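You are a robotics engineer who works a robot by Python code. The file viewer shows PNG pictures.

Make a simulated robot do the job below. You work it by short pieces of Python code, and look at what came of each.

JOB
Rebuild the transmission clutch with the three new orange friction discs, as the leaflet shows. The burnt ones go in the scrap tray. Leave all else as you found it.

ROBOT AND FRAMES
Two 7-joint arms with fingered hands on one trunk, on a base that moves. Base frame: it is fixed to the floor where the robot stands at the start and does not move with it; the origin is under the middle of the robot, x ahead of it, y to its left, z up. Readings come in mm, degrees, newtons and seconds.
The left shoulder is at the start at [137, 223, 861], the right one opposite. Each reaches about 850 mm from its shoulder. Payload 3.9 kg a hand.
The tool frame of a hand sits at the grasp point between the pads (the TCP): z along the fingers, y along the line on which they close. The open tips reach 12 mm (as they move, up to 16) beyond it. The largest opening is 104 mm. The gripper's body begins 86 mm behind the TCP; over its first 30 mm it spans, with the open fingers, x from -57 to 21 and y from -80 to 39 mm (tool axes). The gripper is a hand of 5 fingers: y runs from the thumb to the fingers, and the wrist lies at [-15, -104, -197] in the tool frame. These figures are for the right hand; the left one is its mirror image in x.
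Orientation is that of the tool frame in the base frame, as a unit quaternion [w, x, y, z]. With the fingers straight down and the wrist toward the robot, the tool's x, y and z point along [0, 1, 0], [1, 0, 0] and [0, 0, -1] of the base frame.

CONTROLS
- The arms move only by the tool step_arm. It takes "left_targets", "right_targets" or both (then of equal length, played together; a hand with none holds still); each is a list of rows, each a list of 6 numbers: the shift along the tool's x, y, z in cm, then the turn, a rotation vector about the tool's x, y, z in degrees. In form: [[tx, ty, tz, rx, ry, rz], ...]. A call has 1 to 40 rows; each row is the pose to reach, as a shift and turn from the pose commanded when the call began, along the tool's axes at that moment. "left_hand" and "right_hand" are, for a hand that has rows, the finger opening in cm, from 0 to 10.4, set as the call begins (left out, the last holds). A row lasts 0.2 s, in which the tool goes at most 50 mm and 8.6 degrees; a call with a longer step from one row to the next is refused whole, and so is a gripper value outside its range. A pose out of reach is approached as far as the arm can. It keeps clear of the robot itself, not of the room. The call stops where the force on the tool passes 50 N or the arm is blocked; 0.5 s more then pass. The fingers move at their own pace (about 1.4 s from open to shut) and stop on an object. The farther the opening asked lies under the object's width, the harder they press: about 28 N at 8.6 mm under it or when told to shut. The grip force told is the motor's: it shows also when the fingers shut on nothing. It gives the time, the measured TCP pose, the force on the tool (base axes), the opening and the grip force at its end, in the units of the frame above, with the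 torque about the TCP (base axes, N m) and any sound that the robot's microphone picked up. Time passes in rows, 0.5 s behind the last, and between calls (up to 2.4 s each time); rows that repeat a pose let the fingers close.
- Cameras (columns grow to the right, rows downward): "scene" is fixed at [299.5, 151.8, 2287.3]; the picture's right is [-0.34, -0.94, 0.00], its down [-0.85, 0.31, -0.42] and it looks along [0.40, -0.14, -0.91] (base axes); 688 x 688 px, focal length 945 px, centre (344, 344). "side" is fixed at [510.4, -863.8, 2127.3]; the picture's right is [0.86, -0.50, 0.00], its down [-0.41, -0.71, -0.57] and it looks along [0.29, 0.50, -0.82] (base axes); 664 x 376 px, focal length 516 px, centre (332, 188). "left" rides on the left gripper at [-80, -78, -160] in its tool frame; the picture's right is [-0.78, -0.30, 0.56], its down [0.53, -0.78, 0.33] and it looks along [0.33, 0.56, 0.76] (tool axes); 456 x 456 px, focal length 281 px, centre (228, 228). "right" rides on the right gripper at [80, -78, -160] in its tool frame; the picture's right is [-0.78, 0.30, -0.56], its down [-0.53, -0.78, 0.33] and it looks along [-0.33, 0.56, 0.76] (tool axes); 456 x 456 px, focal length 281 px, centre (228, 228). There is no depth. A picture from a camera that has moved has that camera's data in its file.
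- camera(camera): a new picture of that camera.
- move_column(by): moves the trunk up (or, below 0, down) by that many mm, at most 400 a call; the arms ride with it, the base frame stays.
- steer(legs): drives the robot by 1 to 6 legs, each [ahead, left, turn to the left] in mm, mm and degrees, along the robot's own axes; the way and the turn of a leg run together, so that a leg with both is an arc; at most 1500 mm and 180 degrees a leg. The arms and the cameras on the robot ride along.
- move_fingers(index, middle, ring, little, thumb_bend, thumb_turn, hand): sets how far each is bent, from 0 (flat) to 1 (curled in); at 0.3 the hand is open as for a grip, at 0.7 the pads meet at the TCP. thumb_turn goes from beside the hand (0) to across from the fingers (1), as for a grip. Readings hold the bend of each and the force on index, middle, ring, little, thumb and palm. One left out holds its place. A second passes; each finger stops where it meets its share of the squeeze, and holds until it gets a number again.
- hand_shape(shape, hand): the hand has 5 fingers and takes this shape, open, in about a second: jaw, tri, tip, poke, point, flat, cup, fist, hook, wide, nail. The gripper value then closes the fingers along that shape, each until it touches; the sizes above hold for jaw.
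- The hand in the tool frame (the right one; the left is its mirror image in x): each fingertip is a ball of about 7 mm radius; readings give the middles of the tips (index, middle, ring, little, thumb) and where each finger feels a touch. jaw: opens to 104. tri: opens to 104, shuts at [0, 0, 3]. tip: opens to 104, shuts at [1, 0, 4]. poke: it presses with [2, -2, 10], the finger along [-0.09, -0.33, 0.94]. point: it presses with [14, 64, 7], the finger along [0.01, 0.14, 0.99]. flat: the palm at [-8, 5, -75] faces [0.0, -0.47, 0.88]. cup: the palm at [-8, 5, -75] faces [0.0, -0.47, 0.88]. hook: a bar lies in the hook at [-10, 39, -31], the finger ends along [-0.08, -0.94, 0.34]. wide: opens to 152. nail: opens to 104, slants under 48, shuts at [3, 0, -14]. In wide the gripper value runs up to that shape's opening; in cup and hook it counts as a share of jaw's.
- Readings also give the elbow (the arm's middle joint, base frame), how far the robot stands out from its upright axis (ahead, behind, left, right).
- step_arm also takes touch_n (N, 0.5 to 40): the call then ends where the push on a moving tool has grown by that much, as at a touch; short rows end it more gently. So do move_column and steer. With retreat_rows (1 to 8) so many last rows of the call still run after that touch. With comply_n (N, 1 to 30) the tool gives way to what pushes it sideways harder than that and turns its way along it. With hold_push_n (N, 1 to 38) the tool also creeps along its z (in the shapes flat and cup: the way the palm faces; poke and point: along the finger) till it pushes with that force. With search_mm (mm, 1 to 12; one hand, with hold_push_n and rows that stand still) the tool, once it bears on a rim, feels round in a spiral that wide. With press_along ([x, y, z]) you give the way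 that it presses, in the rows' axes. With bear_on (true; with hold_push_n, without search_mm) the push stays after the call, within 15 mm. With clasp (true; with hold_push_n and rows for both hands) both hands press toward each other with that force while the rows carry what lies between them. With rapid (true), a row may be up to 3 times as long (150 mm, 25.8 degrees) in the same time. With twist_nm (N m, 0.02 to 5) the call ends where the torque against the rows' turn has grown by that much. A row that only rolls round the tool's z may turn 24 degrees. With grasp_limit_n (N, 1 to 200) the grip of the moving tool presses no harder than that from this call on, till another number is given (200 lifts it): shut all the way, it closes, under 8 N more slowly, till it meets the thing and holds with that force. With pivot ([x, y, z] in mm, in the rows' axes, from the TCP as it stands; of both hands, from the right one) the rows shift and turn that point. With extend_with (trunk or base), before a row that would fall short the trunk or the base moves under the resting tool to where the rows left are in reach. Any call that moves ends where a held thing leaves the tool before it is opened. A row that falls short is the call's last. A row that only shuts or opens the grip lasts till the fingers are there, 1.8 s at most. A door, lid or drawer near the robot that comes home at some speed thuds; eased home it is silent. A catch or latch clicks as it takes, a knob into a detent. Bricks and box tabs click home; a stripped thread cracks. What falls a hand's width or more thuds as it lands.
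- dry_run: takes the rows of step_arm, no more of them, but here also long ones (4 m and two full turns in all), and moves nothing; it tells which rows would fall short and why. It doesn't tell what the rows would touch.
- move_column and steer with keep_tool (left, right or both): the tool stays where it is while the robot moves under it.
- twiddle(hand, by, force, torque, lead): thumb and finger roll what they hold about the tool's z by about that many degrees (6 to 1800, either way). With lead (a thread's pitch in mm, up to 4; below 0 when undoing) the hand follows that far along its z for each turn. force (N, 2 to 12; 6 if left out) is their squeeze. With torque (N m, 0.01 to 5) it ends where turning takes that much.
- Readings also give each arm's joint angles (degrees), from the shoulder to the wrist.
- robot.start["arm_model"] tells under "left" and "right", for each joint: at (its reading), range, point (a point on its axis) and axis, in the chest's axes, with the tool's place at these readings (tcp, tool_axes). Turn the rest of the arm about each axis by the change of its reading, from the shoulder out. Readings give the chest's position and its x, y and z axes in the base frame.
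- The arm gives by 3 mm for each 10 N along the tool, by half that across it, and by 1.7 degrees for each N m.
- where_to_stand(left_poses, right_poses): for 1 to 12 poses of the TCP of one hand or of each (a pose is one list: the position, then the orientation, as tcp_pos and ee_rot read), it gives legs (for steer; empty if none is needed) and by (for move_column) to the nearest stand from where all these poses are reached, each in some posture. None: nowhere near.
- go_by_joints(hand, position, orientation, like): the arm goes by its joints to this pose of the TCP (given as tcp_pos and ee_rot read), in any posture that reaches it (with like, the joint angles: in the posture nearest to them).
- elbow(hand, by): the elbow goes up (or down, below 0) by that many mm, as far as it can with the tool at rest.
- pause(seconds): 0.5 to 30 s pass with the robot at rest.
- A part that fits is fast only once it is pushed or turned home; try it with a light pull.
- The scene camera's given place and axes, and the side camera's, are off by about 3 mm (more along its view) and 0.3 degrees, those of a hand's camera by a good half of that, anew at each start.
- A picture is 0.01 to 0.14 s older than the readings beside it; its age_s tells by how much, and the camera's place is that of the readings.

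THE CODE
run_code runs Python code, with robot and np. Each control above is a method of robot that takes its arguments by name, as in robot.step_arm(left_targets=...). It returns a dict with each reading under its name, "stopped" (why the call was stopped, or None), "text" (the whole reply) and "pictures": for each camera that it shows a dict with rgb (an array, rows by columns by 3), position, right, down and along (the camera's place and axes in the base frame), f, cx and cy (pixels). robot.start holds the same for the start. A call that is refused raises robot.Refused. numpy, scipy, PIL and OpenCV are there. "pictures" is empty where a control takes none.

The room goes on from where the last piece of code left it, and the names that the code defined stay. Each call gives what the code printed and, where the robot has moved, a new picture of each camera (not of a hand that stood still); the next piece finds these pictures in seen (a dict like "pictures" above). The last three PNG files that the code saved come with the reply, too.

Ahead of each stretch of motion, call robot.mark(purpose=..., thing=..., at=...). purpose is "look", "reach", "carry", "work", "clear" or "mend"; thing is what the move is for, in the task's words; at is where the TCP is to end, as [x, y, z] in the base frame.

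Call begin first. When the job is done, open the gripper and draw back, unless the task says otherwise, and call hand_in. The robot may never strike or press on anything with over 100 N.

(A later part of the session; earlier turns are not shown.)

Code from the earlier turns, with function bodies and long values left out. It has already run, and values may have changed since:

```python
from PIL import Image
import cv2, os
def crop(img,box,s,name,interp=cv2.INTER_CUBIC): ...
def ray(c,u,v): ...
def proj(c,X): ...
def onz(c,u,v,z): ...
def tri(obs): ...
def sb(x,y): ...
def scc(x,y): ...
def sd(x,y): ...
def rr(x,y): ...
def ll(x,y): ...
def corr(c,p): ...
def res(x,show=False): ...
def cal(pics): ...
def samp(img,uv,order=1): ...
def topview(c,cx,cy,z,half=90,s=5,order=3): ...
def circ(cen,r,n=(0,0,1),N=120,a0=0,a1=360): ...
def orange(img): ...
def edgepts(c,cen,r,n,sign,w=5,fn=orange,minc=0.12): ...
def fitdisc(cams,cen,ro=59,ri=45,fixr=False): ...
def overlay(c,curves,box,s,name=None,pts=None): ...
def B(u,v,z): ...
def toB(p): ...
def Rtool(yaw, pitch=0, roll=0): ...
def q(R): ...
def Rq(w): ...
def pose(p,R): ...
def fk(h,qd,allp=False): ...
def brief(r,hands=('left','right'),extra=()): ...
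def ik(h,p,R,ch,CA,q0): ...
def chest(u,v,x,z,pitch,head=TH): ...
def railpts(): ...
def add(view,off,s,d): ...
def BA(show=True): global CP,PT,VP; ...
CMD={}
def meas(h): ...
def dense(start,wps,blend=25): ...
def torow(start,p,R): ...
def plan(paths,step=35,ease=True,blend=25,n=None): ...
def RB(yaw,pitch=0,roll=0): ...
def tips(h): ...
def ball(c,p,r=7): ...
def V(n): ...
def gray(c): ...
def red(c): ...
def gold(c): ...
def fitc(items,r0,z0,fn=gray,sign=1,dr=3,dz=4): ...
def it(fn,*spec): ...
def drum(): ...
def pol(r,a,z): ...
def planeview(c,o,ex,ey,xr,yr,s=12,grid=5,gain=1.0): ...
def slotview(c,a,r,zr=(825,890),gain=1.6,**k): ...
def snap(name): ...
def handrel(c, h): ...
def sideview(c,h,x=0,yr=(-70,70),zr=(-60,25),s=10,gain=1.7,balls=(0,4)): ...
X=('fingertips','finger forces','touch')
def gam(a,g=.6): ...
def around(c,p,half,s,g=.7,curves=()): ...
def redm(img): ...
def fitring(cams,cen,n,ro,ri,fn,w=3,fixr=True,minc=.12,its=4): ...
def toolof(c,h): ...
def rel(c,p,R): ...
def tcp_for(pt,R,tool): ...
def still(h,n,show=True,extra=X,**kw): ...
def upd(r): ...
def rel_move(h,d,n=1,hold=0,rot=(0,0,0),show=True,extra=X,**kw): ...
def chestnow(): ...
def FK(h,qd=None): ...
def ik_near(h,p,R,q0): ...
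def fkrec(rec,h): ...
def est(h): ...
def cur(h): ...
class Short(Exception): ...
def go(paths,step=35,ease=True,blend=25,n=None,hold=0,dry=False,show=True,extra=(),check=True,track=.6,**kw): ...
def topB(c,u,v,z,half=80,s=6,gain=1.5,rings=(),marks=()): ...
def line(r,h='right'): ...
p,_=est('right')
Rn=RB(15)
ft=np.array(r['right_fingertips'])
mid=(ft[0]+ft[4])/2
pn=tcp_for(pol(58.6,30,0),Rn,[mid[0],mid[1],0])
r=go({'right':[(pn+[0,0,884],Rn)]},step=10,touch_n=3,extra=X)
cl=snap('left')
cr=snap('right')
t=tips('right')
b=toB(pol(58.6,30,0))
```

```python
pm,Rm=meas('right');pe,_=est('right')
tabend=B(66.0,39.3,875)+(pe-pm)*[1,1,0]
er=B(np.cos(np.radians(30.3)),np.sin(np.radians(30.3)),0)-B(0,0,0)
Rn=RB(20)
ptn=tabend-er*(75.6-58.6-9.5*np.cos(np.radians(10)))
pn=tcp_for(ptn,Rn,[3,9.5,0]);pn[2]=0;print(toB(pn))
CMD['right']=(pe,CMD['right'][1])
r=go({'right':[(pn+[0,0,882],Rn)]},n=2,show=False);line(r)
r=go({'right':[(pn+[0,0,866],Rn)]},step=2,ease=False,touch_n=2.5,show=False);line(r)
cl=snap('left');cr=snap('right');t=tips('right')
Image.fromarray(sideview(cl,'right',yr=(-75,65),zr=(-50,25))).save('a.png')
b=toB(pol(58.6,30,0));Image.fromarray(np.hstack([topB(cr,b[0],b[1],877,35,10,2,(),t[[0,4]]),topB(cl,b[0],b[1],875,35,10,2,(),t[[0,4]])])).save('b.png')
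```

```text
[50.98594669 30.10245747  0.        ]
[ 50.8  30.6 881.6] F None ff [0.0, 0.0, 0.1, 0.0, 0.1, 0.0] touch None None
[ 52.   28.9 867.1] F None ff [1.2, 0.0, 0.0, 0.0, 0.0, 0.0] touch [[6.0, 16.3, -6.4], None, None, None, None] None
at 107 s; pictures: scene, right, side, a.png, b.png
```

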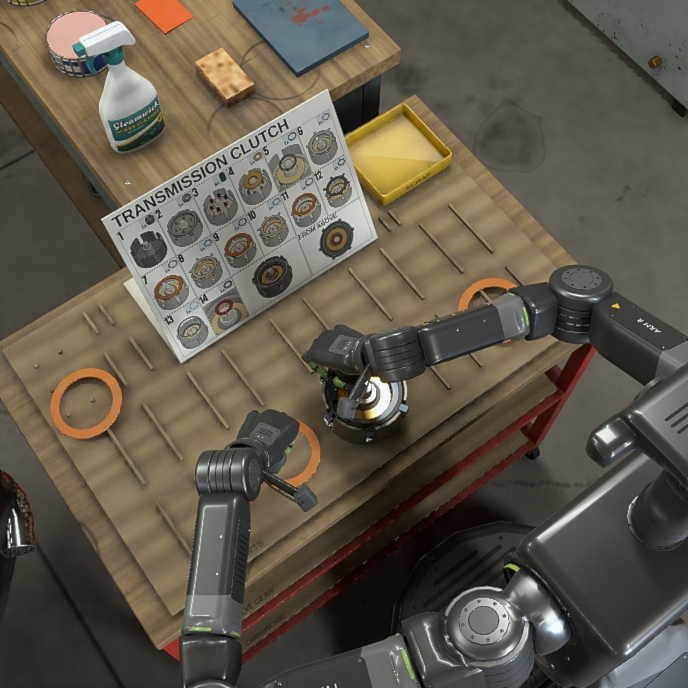

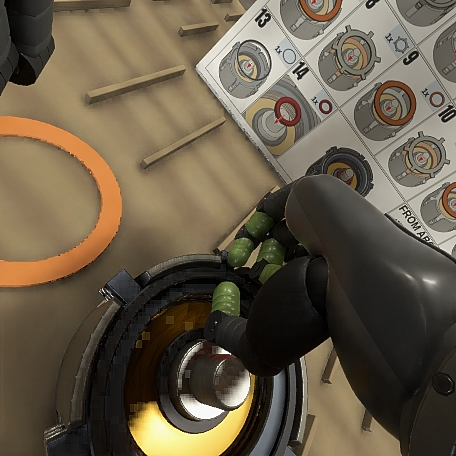

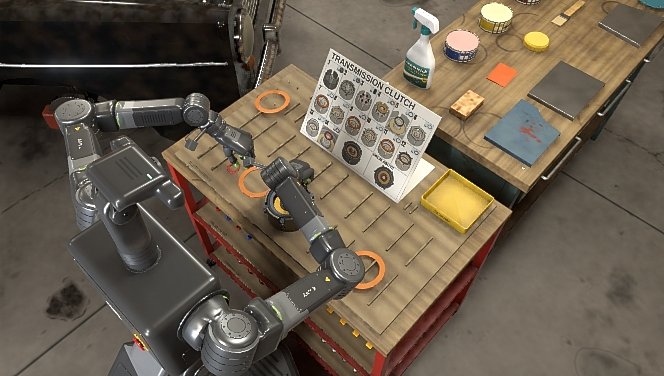

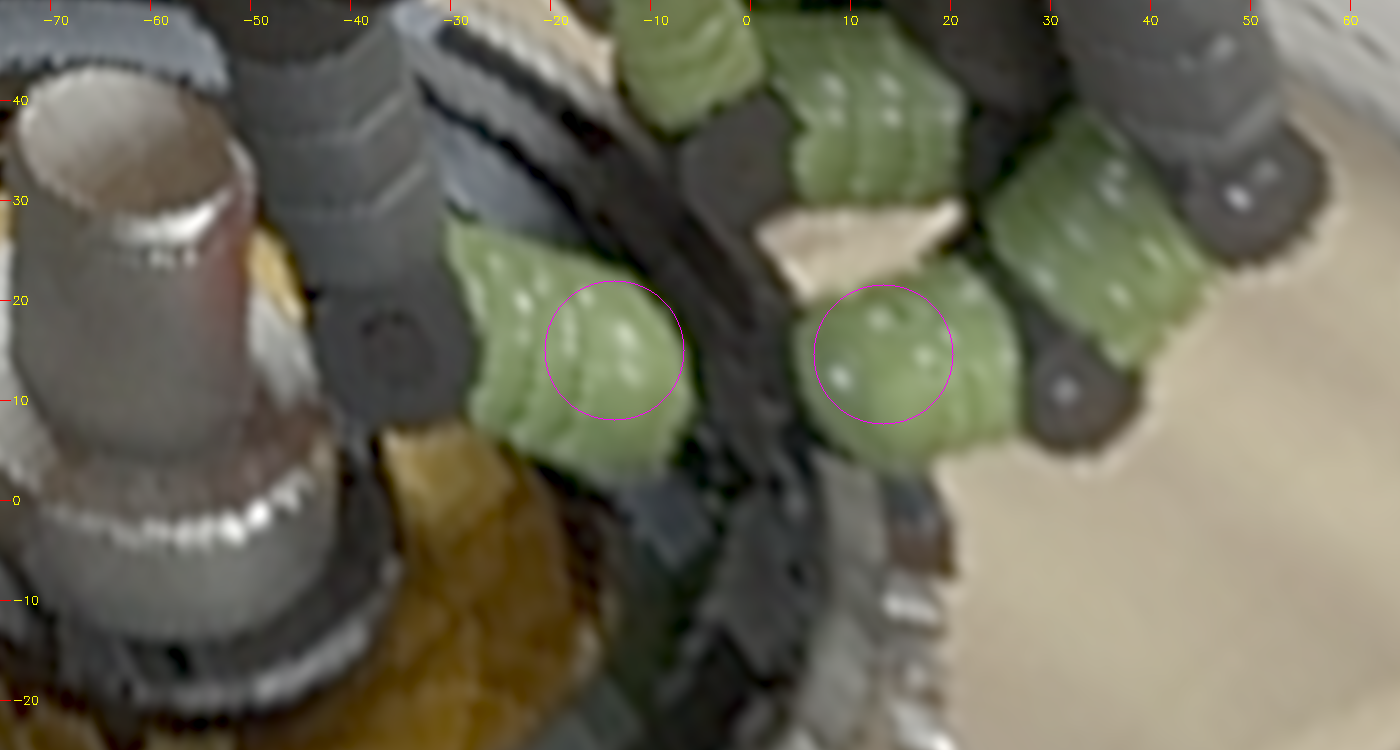

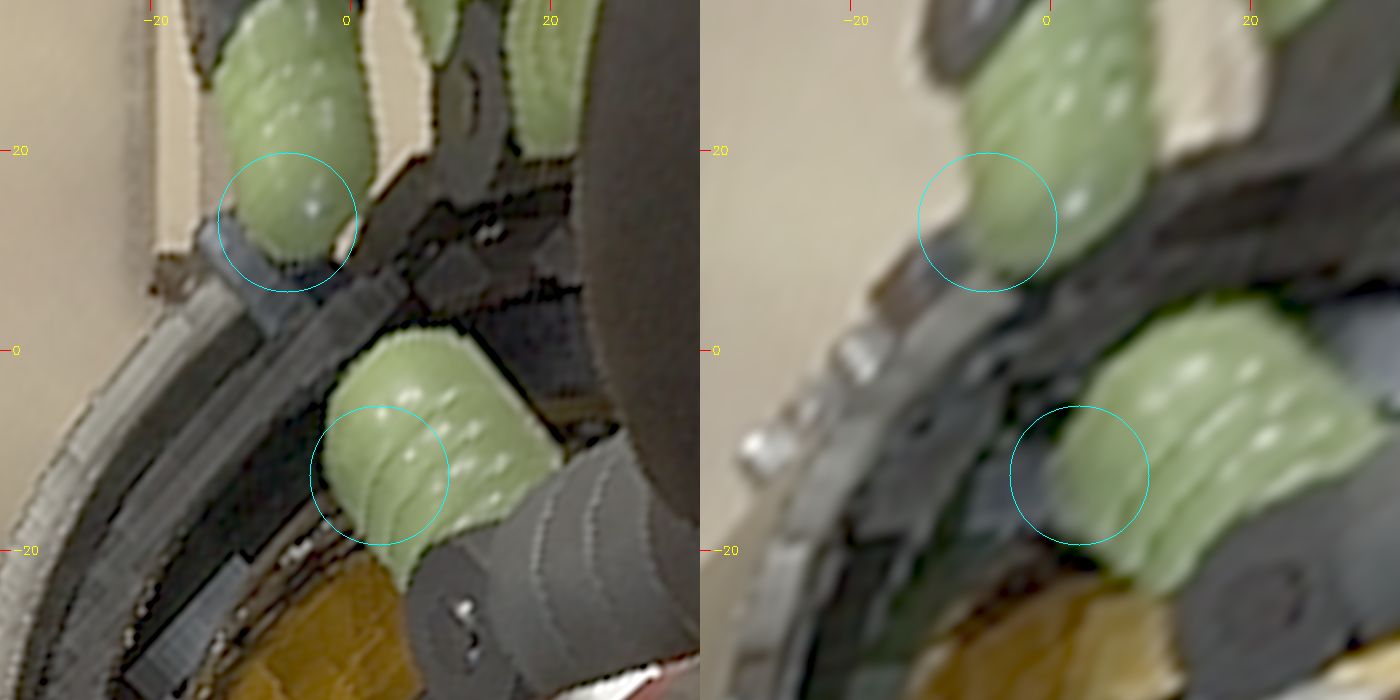

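```python
robot.mark(purpose='work',thing='snap ring',at=list(pn+[0,0,867]))
r=still('right',6,hold_push_n=5,show=False);line(r);print(r['right_fingertips'])
r=still('right',5,hold_push_n=5,right_hand=0,grasp_limit_n=12,show=False);line(r);print(r['right_fingertips'],r['right_grip_width'],r['right_finger_force'])
cl=snap('left');cr=snap('right');t=tips('right')
Image.fromarray(sideview(cl,'right',yr=(-75,65),zr=(-50,25))).save('a.png')
b=toB(pol(58.6,30,0));Image.fromarray(np.hstack([topB(cr,b[0],b[1],877,35,10,2,(),t[[0,4]]),topB(cl,b[0],b[1],875,35,10,2,(),t[[0,4]])])).save('b.png')
```

```text
[ 52.2  29.8 867. ] F [0.3, 0.2, 4.14] ff [6.0, 0.0, 0.0, 0.0, 0.0, 0.1] touch [[6.6, 14.4, -7.1], None, None, None, None] None
[[3.0, 13.3, -14.6], [-8.9, -4.0, -47.3], [-25.1, -6.7, -54.8], [-37.4, -8.2, -62.3], [3.0, -13.6, -15.0]]
[ 52.4  29.8 865.8] F [1.63, 0.23, 4.44] ff [25.9, 0.0, 0.1, 0.0, 9.8, 0.0] touch [[3.4, 3.1, -9.1], None, None, None, [3.8, -5.0, -10.8]] None
[[4.9, 4.8, -13.5], [-9.0, -3.7, -56.8], [-25.0, -6.3, -64.7], [-35.8, -5.4, -69.9], [1.6, -10.0, -15.8]] 1.8 5.2
at 110 s; pictures: scene, right, side, a.png, b.png
```

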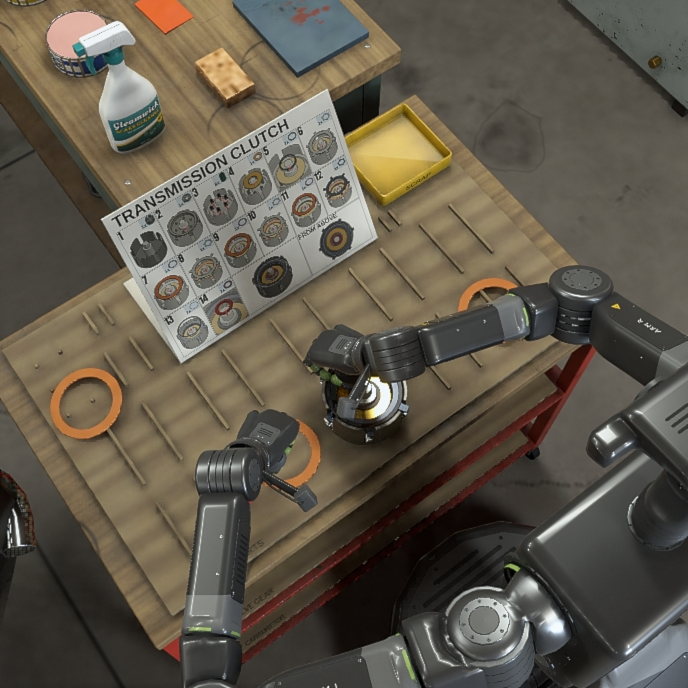

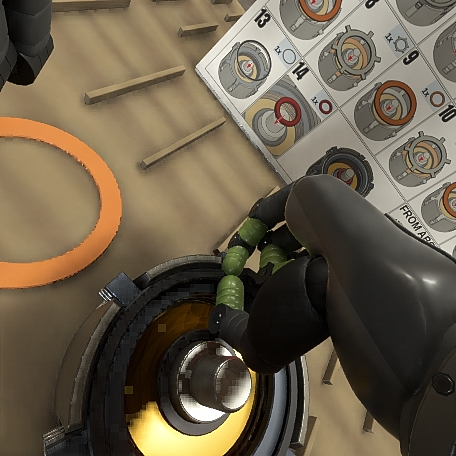

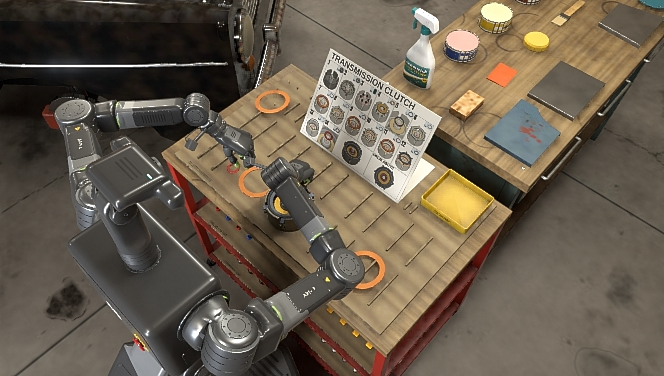

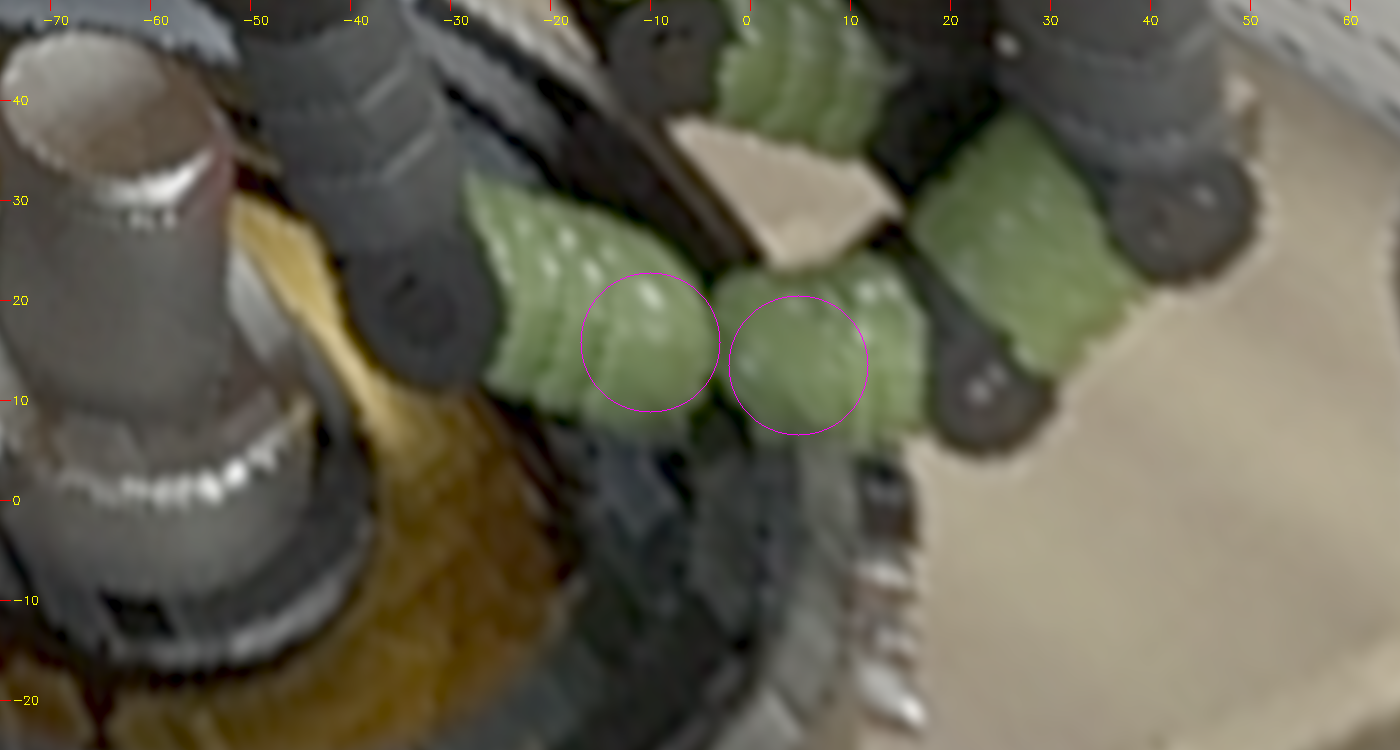

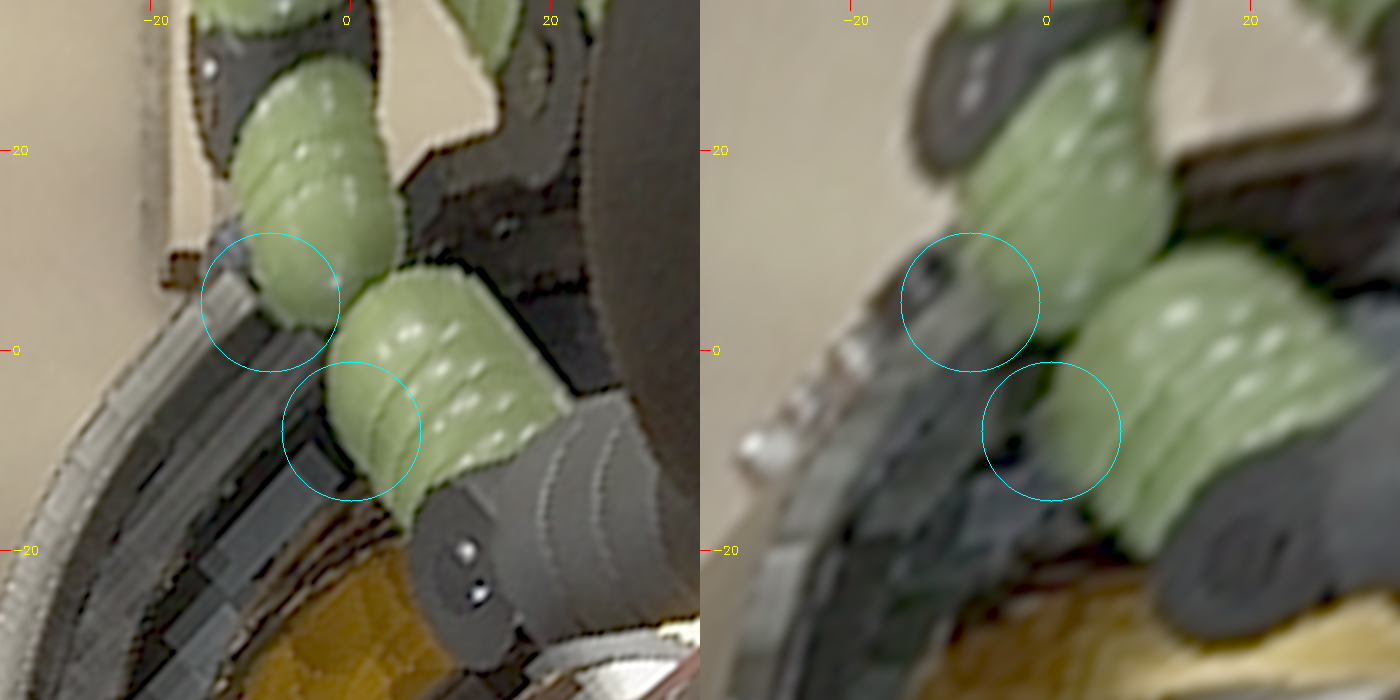

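```python
for i in range(3):
    r=rel_move('right',[0,0,-2],n=1,hold=2,show=False,grasp_limit_n=25);line(r);print('   ',r['right_fingertips'][0],r['right_fingertips'][4],r['right_grip_width'],r['right_moment'])
    if r['stopped'] or r['right_mean force'][2]<-14: break
cl=snap('left');cr=snap('right');t=tips('right')
a,_=around(cl,B(0,0,865),85,8);Image.fromarray(gam(a,.8)).save('a.png')
b=toB(pol(58.6,30,0));Image.fromarray(np.hstack([topB(cr,b[0],b[1],877,35,10,2,(),t[[0,4]]),topB(cl,b[0],b[1],875,35,10,2,(),t[[0,4]])])).save('b.png')
```

```text
[ 52.5  29.5 867.4] F [0.86, 1.75, 1.36] ff [24.6, 0.1, 0.1, 0.0, 8.6, 0.0] touch [[3.6, 3.0, -9.7], None, None, None, [4.3, -4.5, -9.9]] None
    [4.9, 4.8, -13.5] [1.6, -10.0, -15.8] 1.0 [0.1, -0.03, 0.02]
[ 51.3  30.1 866.5] F [1.89, 3.3, -2.17] ff [23.6, 0.1, 0.1, 0.1, 9.9, 0.1] touch [[2.4, 2.7, -9.5], None, None, None, [6.3, -4.7, -10.2]] None
    [4.9, 4.8, -13.5] [1.6, -10.0, -15.8] 0.1 [0.04, -0.04, 0.04]
[ 52.3  29.3 867.2] F [1.42, 4.06, -4.53] ff [22.4, 0.1, 0.0, 0.0, 10.9, 0.0] touch [[3.0, 3.4, -8.7], None, None, None, [5.8, -4.5, -8.0]] None
    [5.0, 5.3, -13.8] [2.2, -9.4, -15.3] 0.0 [0.03, -0.04, -0.04]
at 112 s; pictures: scene, side, a.png, b.png
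```

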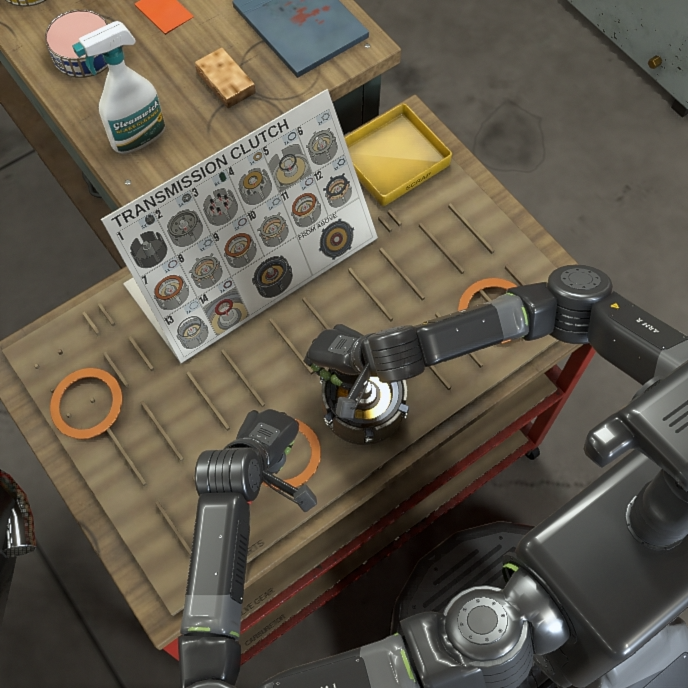

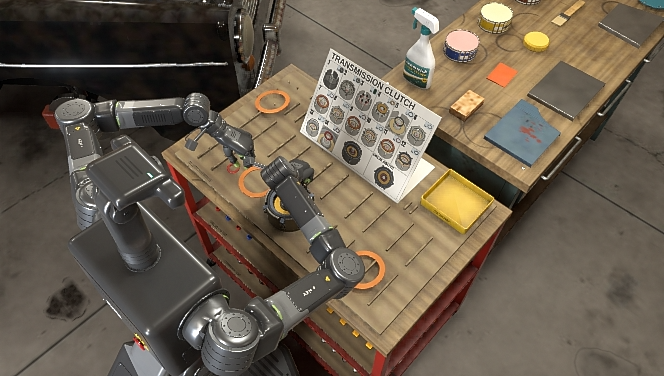

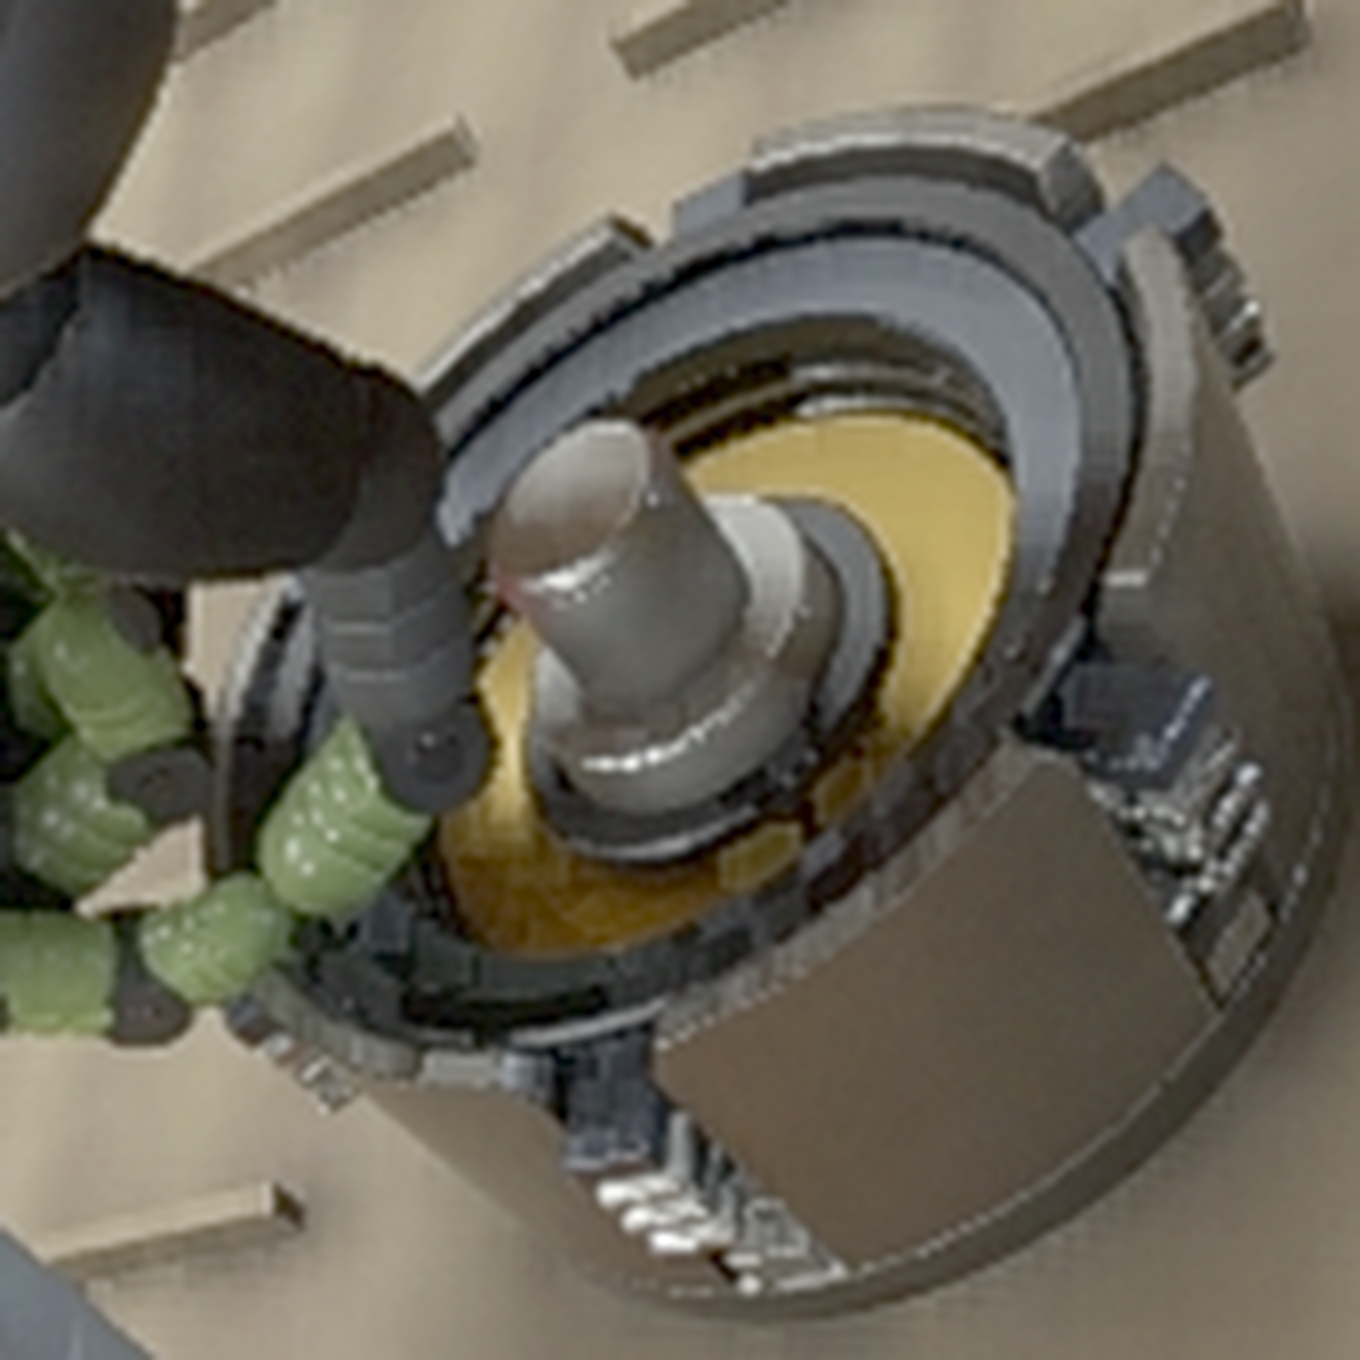

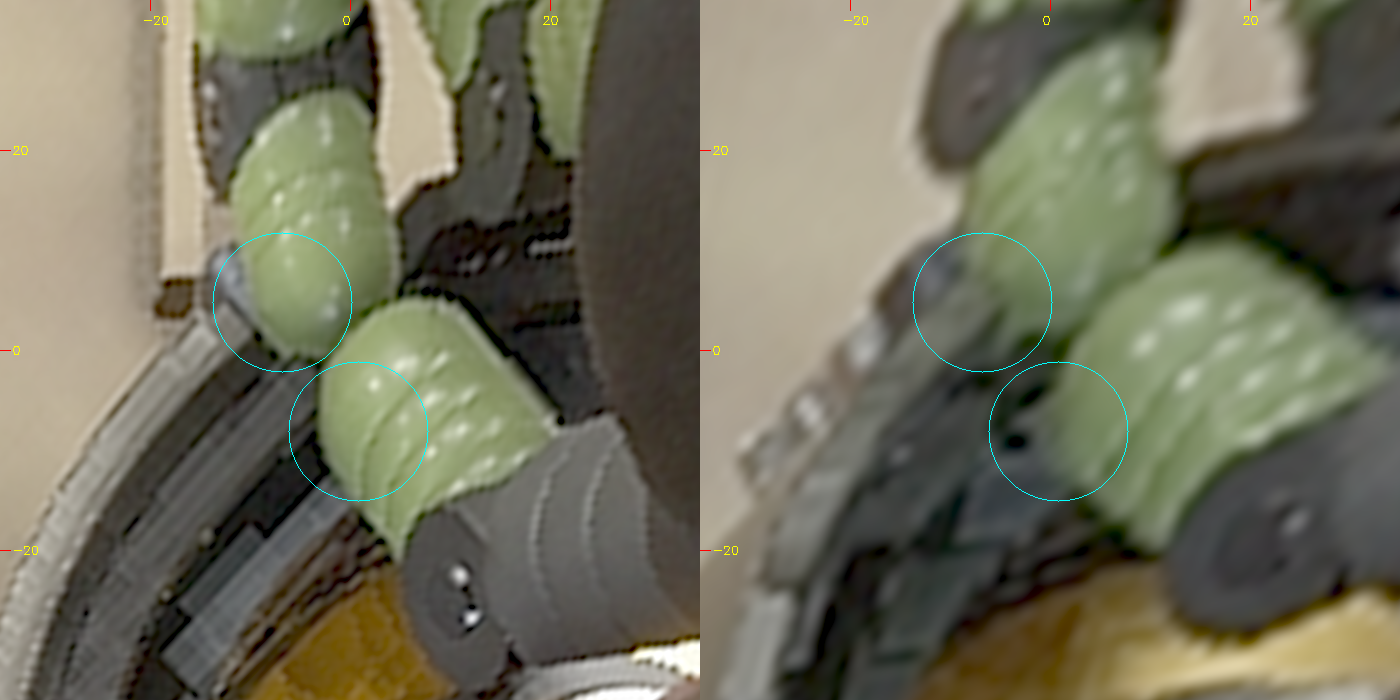

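```python
ref=cl
def drumshift(c):
    a=gray(ref)[120:200,270:345].astype(np.float32);b=gray(c)[120:200,270:345].astype(np.float32)
    return np.round(cv2.phaseCorrelate(a,b)[0],2)
last=-4.5
for i in range(5):
    r=rel_move('right',[0,0,-2.5],n=1,hold=2,show=False);line(r);cl=snap('left');ds=drumshift(cl);print('   ',r['right_fingertips'][0],r['right_fingertips'][4],r['right_grip_width'],ds)
    fz=r['right_mean force'][2]
    if r['stopped'] or fz<-18 or fz>last+1 or np.abs(ds).max()>1: break
    last=fz
cr=snap('right');t=tips('right')
a,_=around(cl,B(0,0,865),85,8);Image.fromarray(gam(a,.8)).save('a.png')
```

```text
['heard: pop']
[ 51.8  29.  873.3] F [1.34, 1.94, -1.19] ff [7.4, 0.0, 0.1, 0.0, 7.6, 0.0] touch [[2.9, -0.6, -11.2], None, None, None, [4.8, -4.6, -10.4]] None
    [5.0, 5.3, -13.8] [1.9, -10.4, -16.2] 0.8 [0.18 0.28]
at 113 s; pictures: scene, right, side, a.png
```

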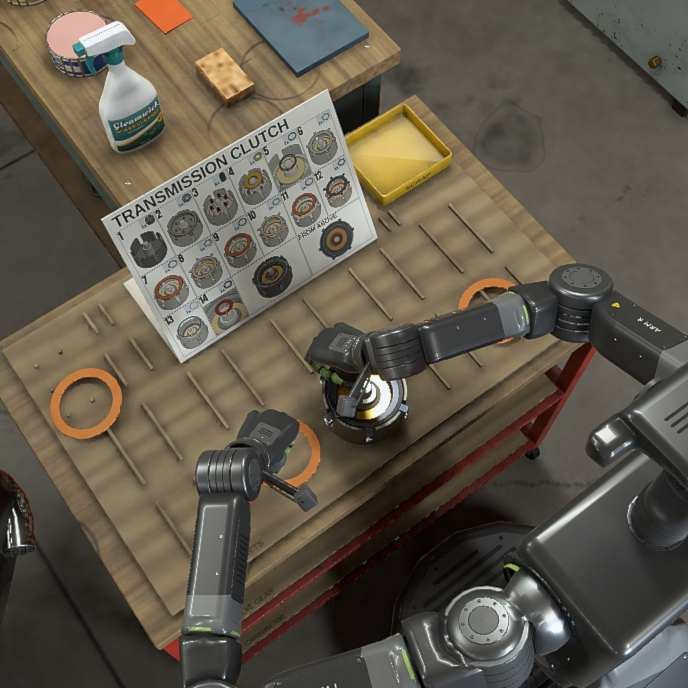

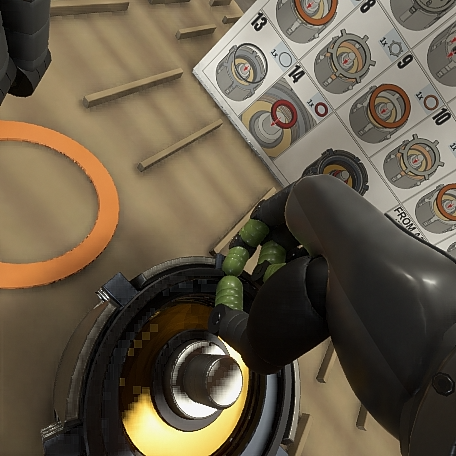

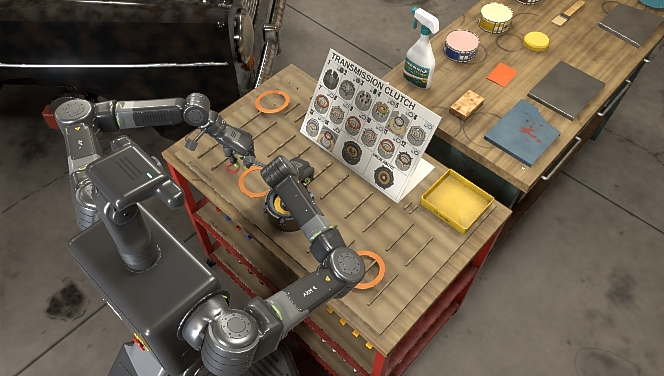

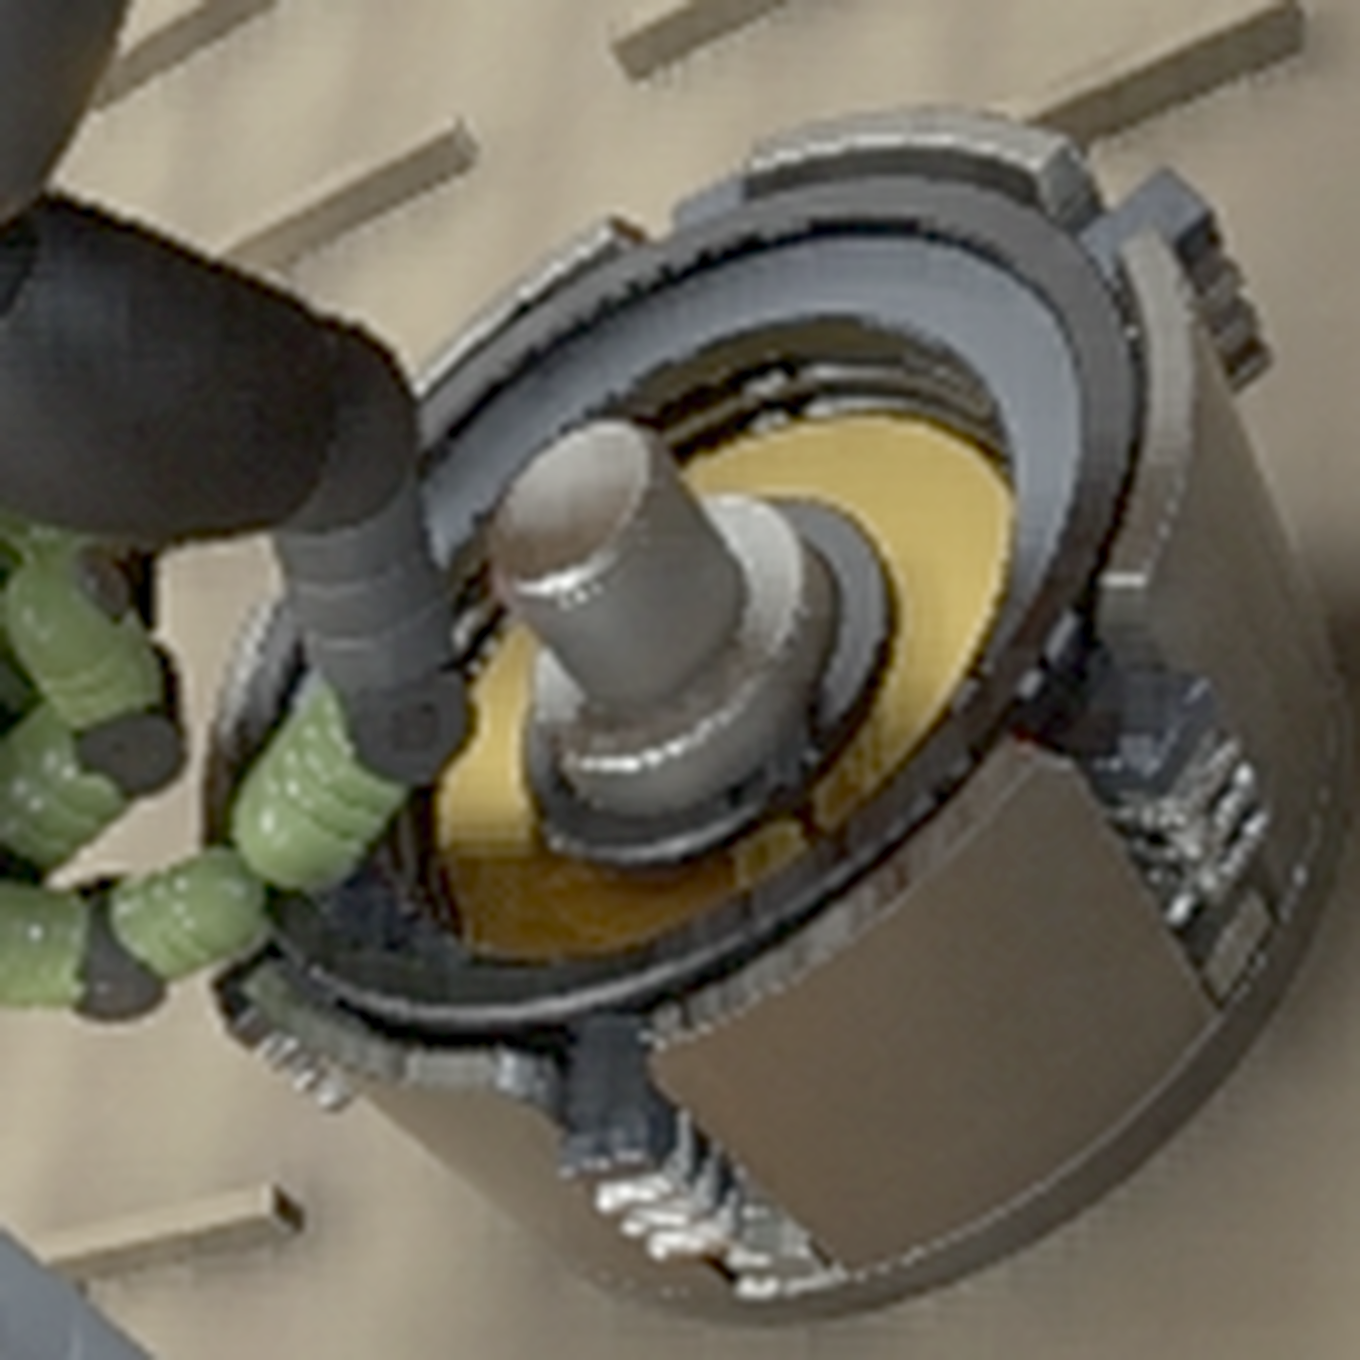

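```python
robot.mark(purpose='carry',thing='snap ring',at=list(pn+[0,0,890]))
r=rel_move('right',[0,0,-15],n=4,hold=1,show=False);line(r);print('   ',r['right_fingertips'][0],r['right_fingertips'][4],r['right_grip_width'],r['right_moment'])
cl=snap('left');cr=snap('right')
a,_=around(cl,B(0,0,875),85,8);Image.fromarray(gam(a,.8)).save('a.png')
```

```text
[ 52.4  29.7 887.8] F None ff [6.5, 0.1, 0.0, 0.0, 6.6, 0.1] touch [[2.7, 0.2, -10.8], None, None, None, [5.3, -4.8, -10.6]] None
    [5.0, 5.3, -13.8] [3.5, -10.1, -15.4] 0.0 [0.0, 0.02, 0.02]
at 115 s; pictures: scene, right, side, a.png
```

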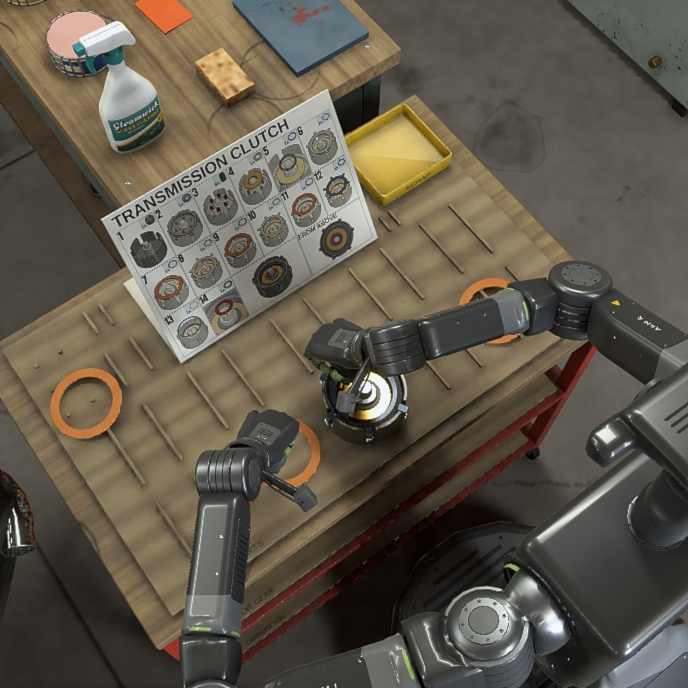

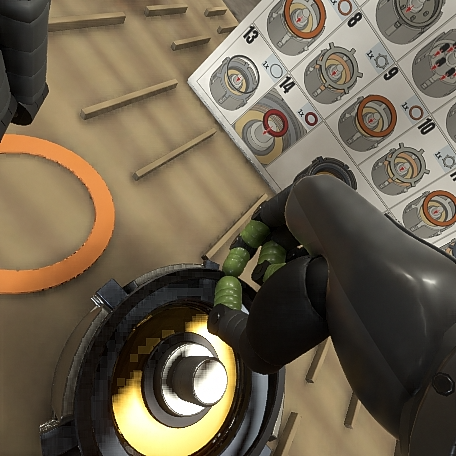

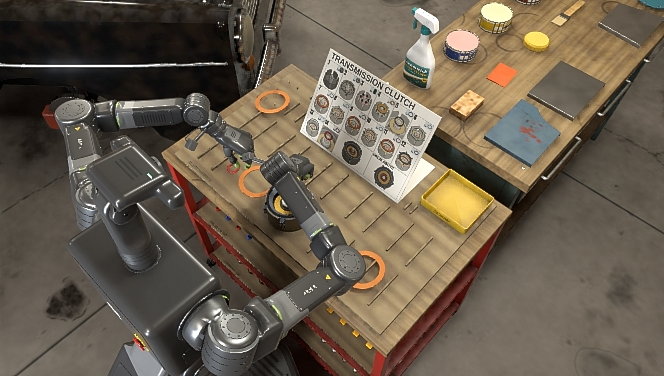

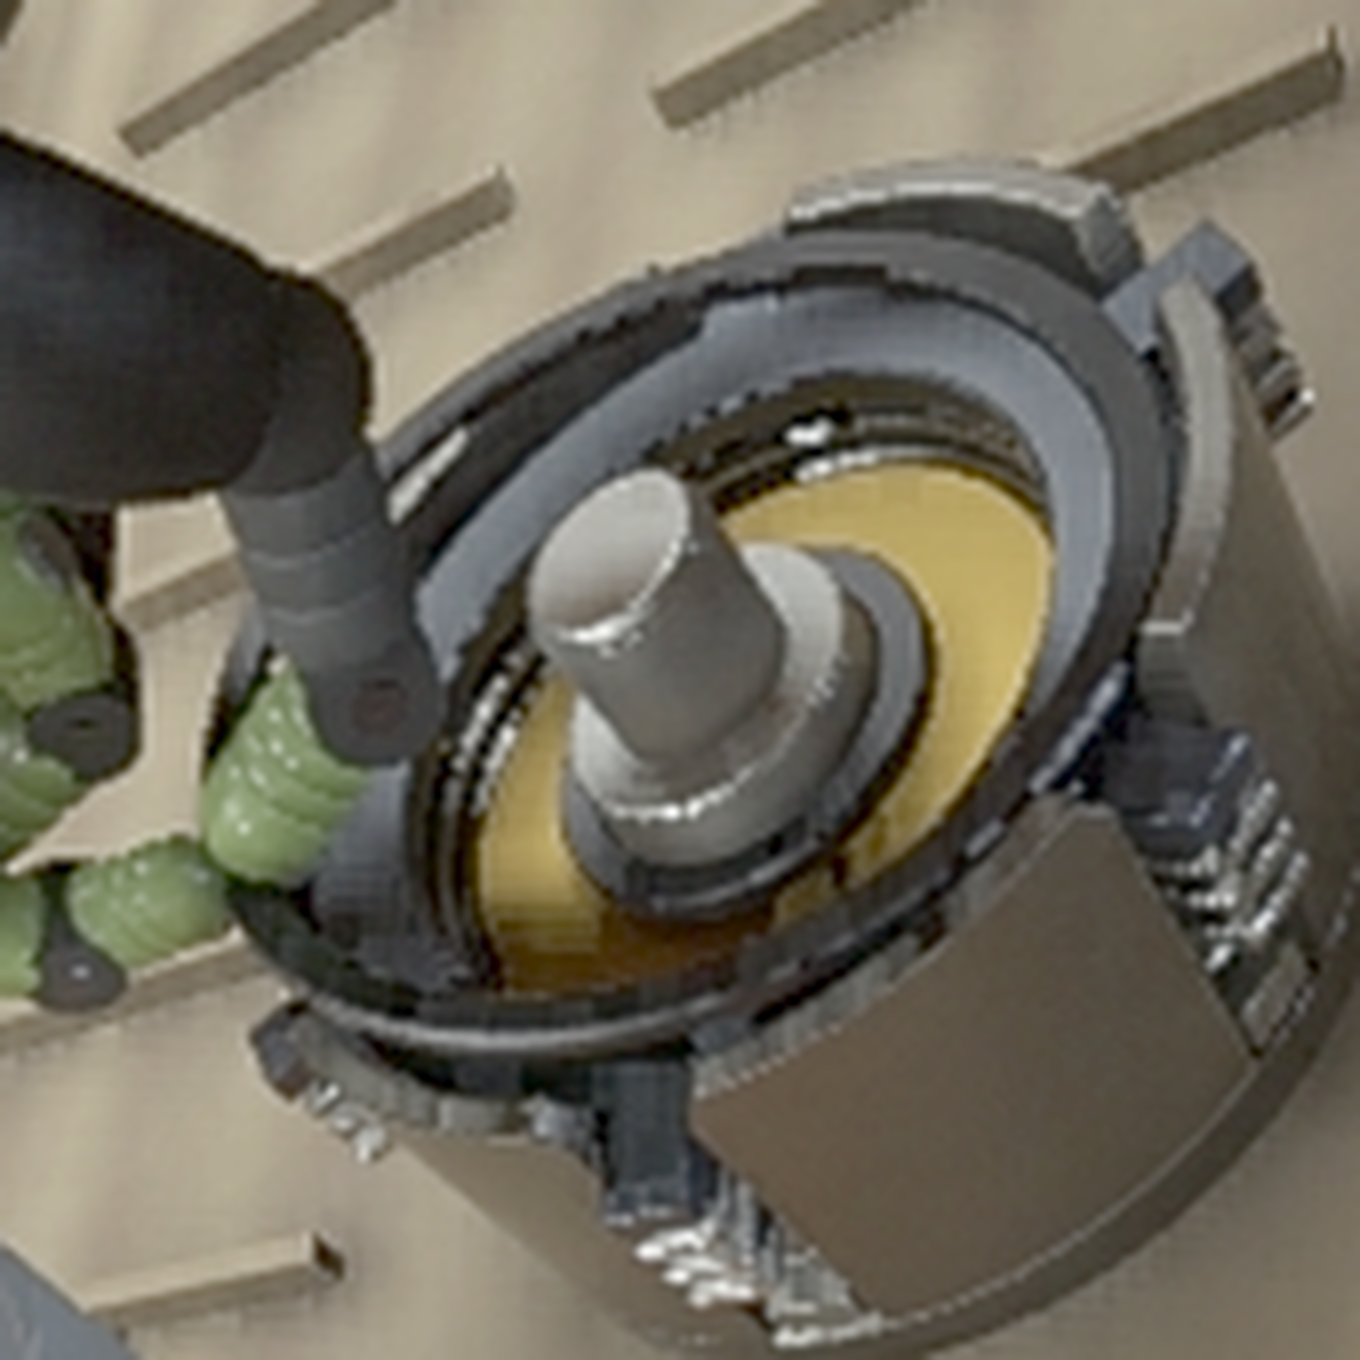

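```python
robot.mark(purpose='carry',thing='snap ring',at=list(pn+[0,0,870]))
r=rel_move('right',[0,0,18.0],n=5,touch_n=2,show=False);line(r)
robot.mark(purpose='clear',thing='snap ring',at=list(pn+[0,0,910]))
r=still('right',3,right_hand=1.3,show=False);line(r)
cl=snap('left');cr=snap('right')
a,_=around(cl,B(0,0,875),85,8);Image.fromarray(gam(a,.8)).save('a.png')
```

```text
[ 53.2  28.9 870.8] F None ff [13.0, 0.0, 0.0, 0.0, 7.1, 0.1] touch [[2.0, 1.0, -10.5], None, None, None, [4.8, -5.1, -12.0]] None
[ 52.8  28.9 869.8] F [0.0, 0.01, 0.03] ff [0.1, 0.0, 0.0, 0.0, 0.1, 0.0] touch None None
at 118 s; pictures: scene, right, side, a.png
```

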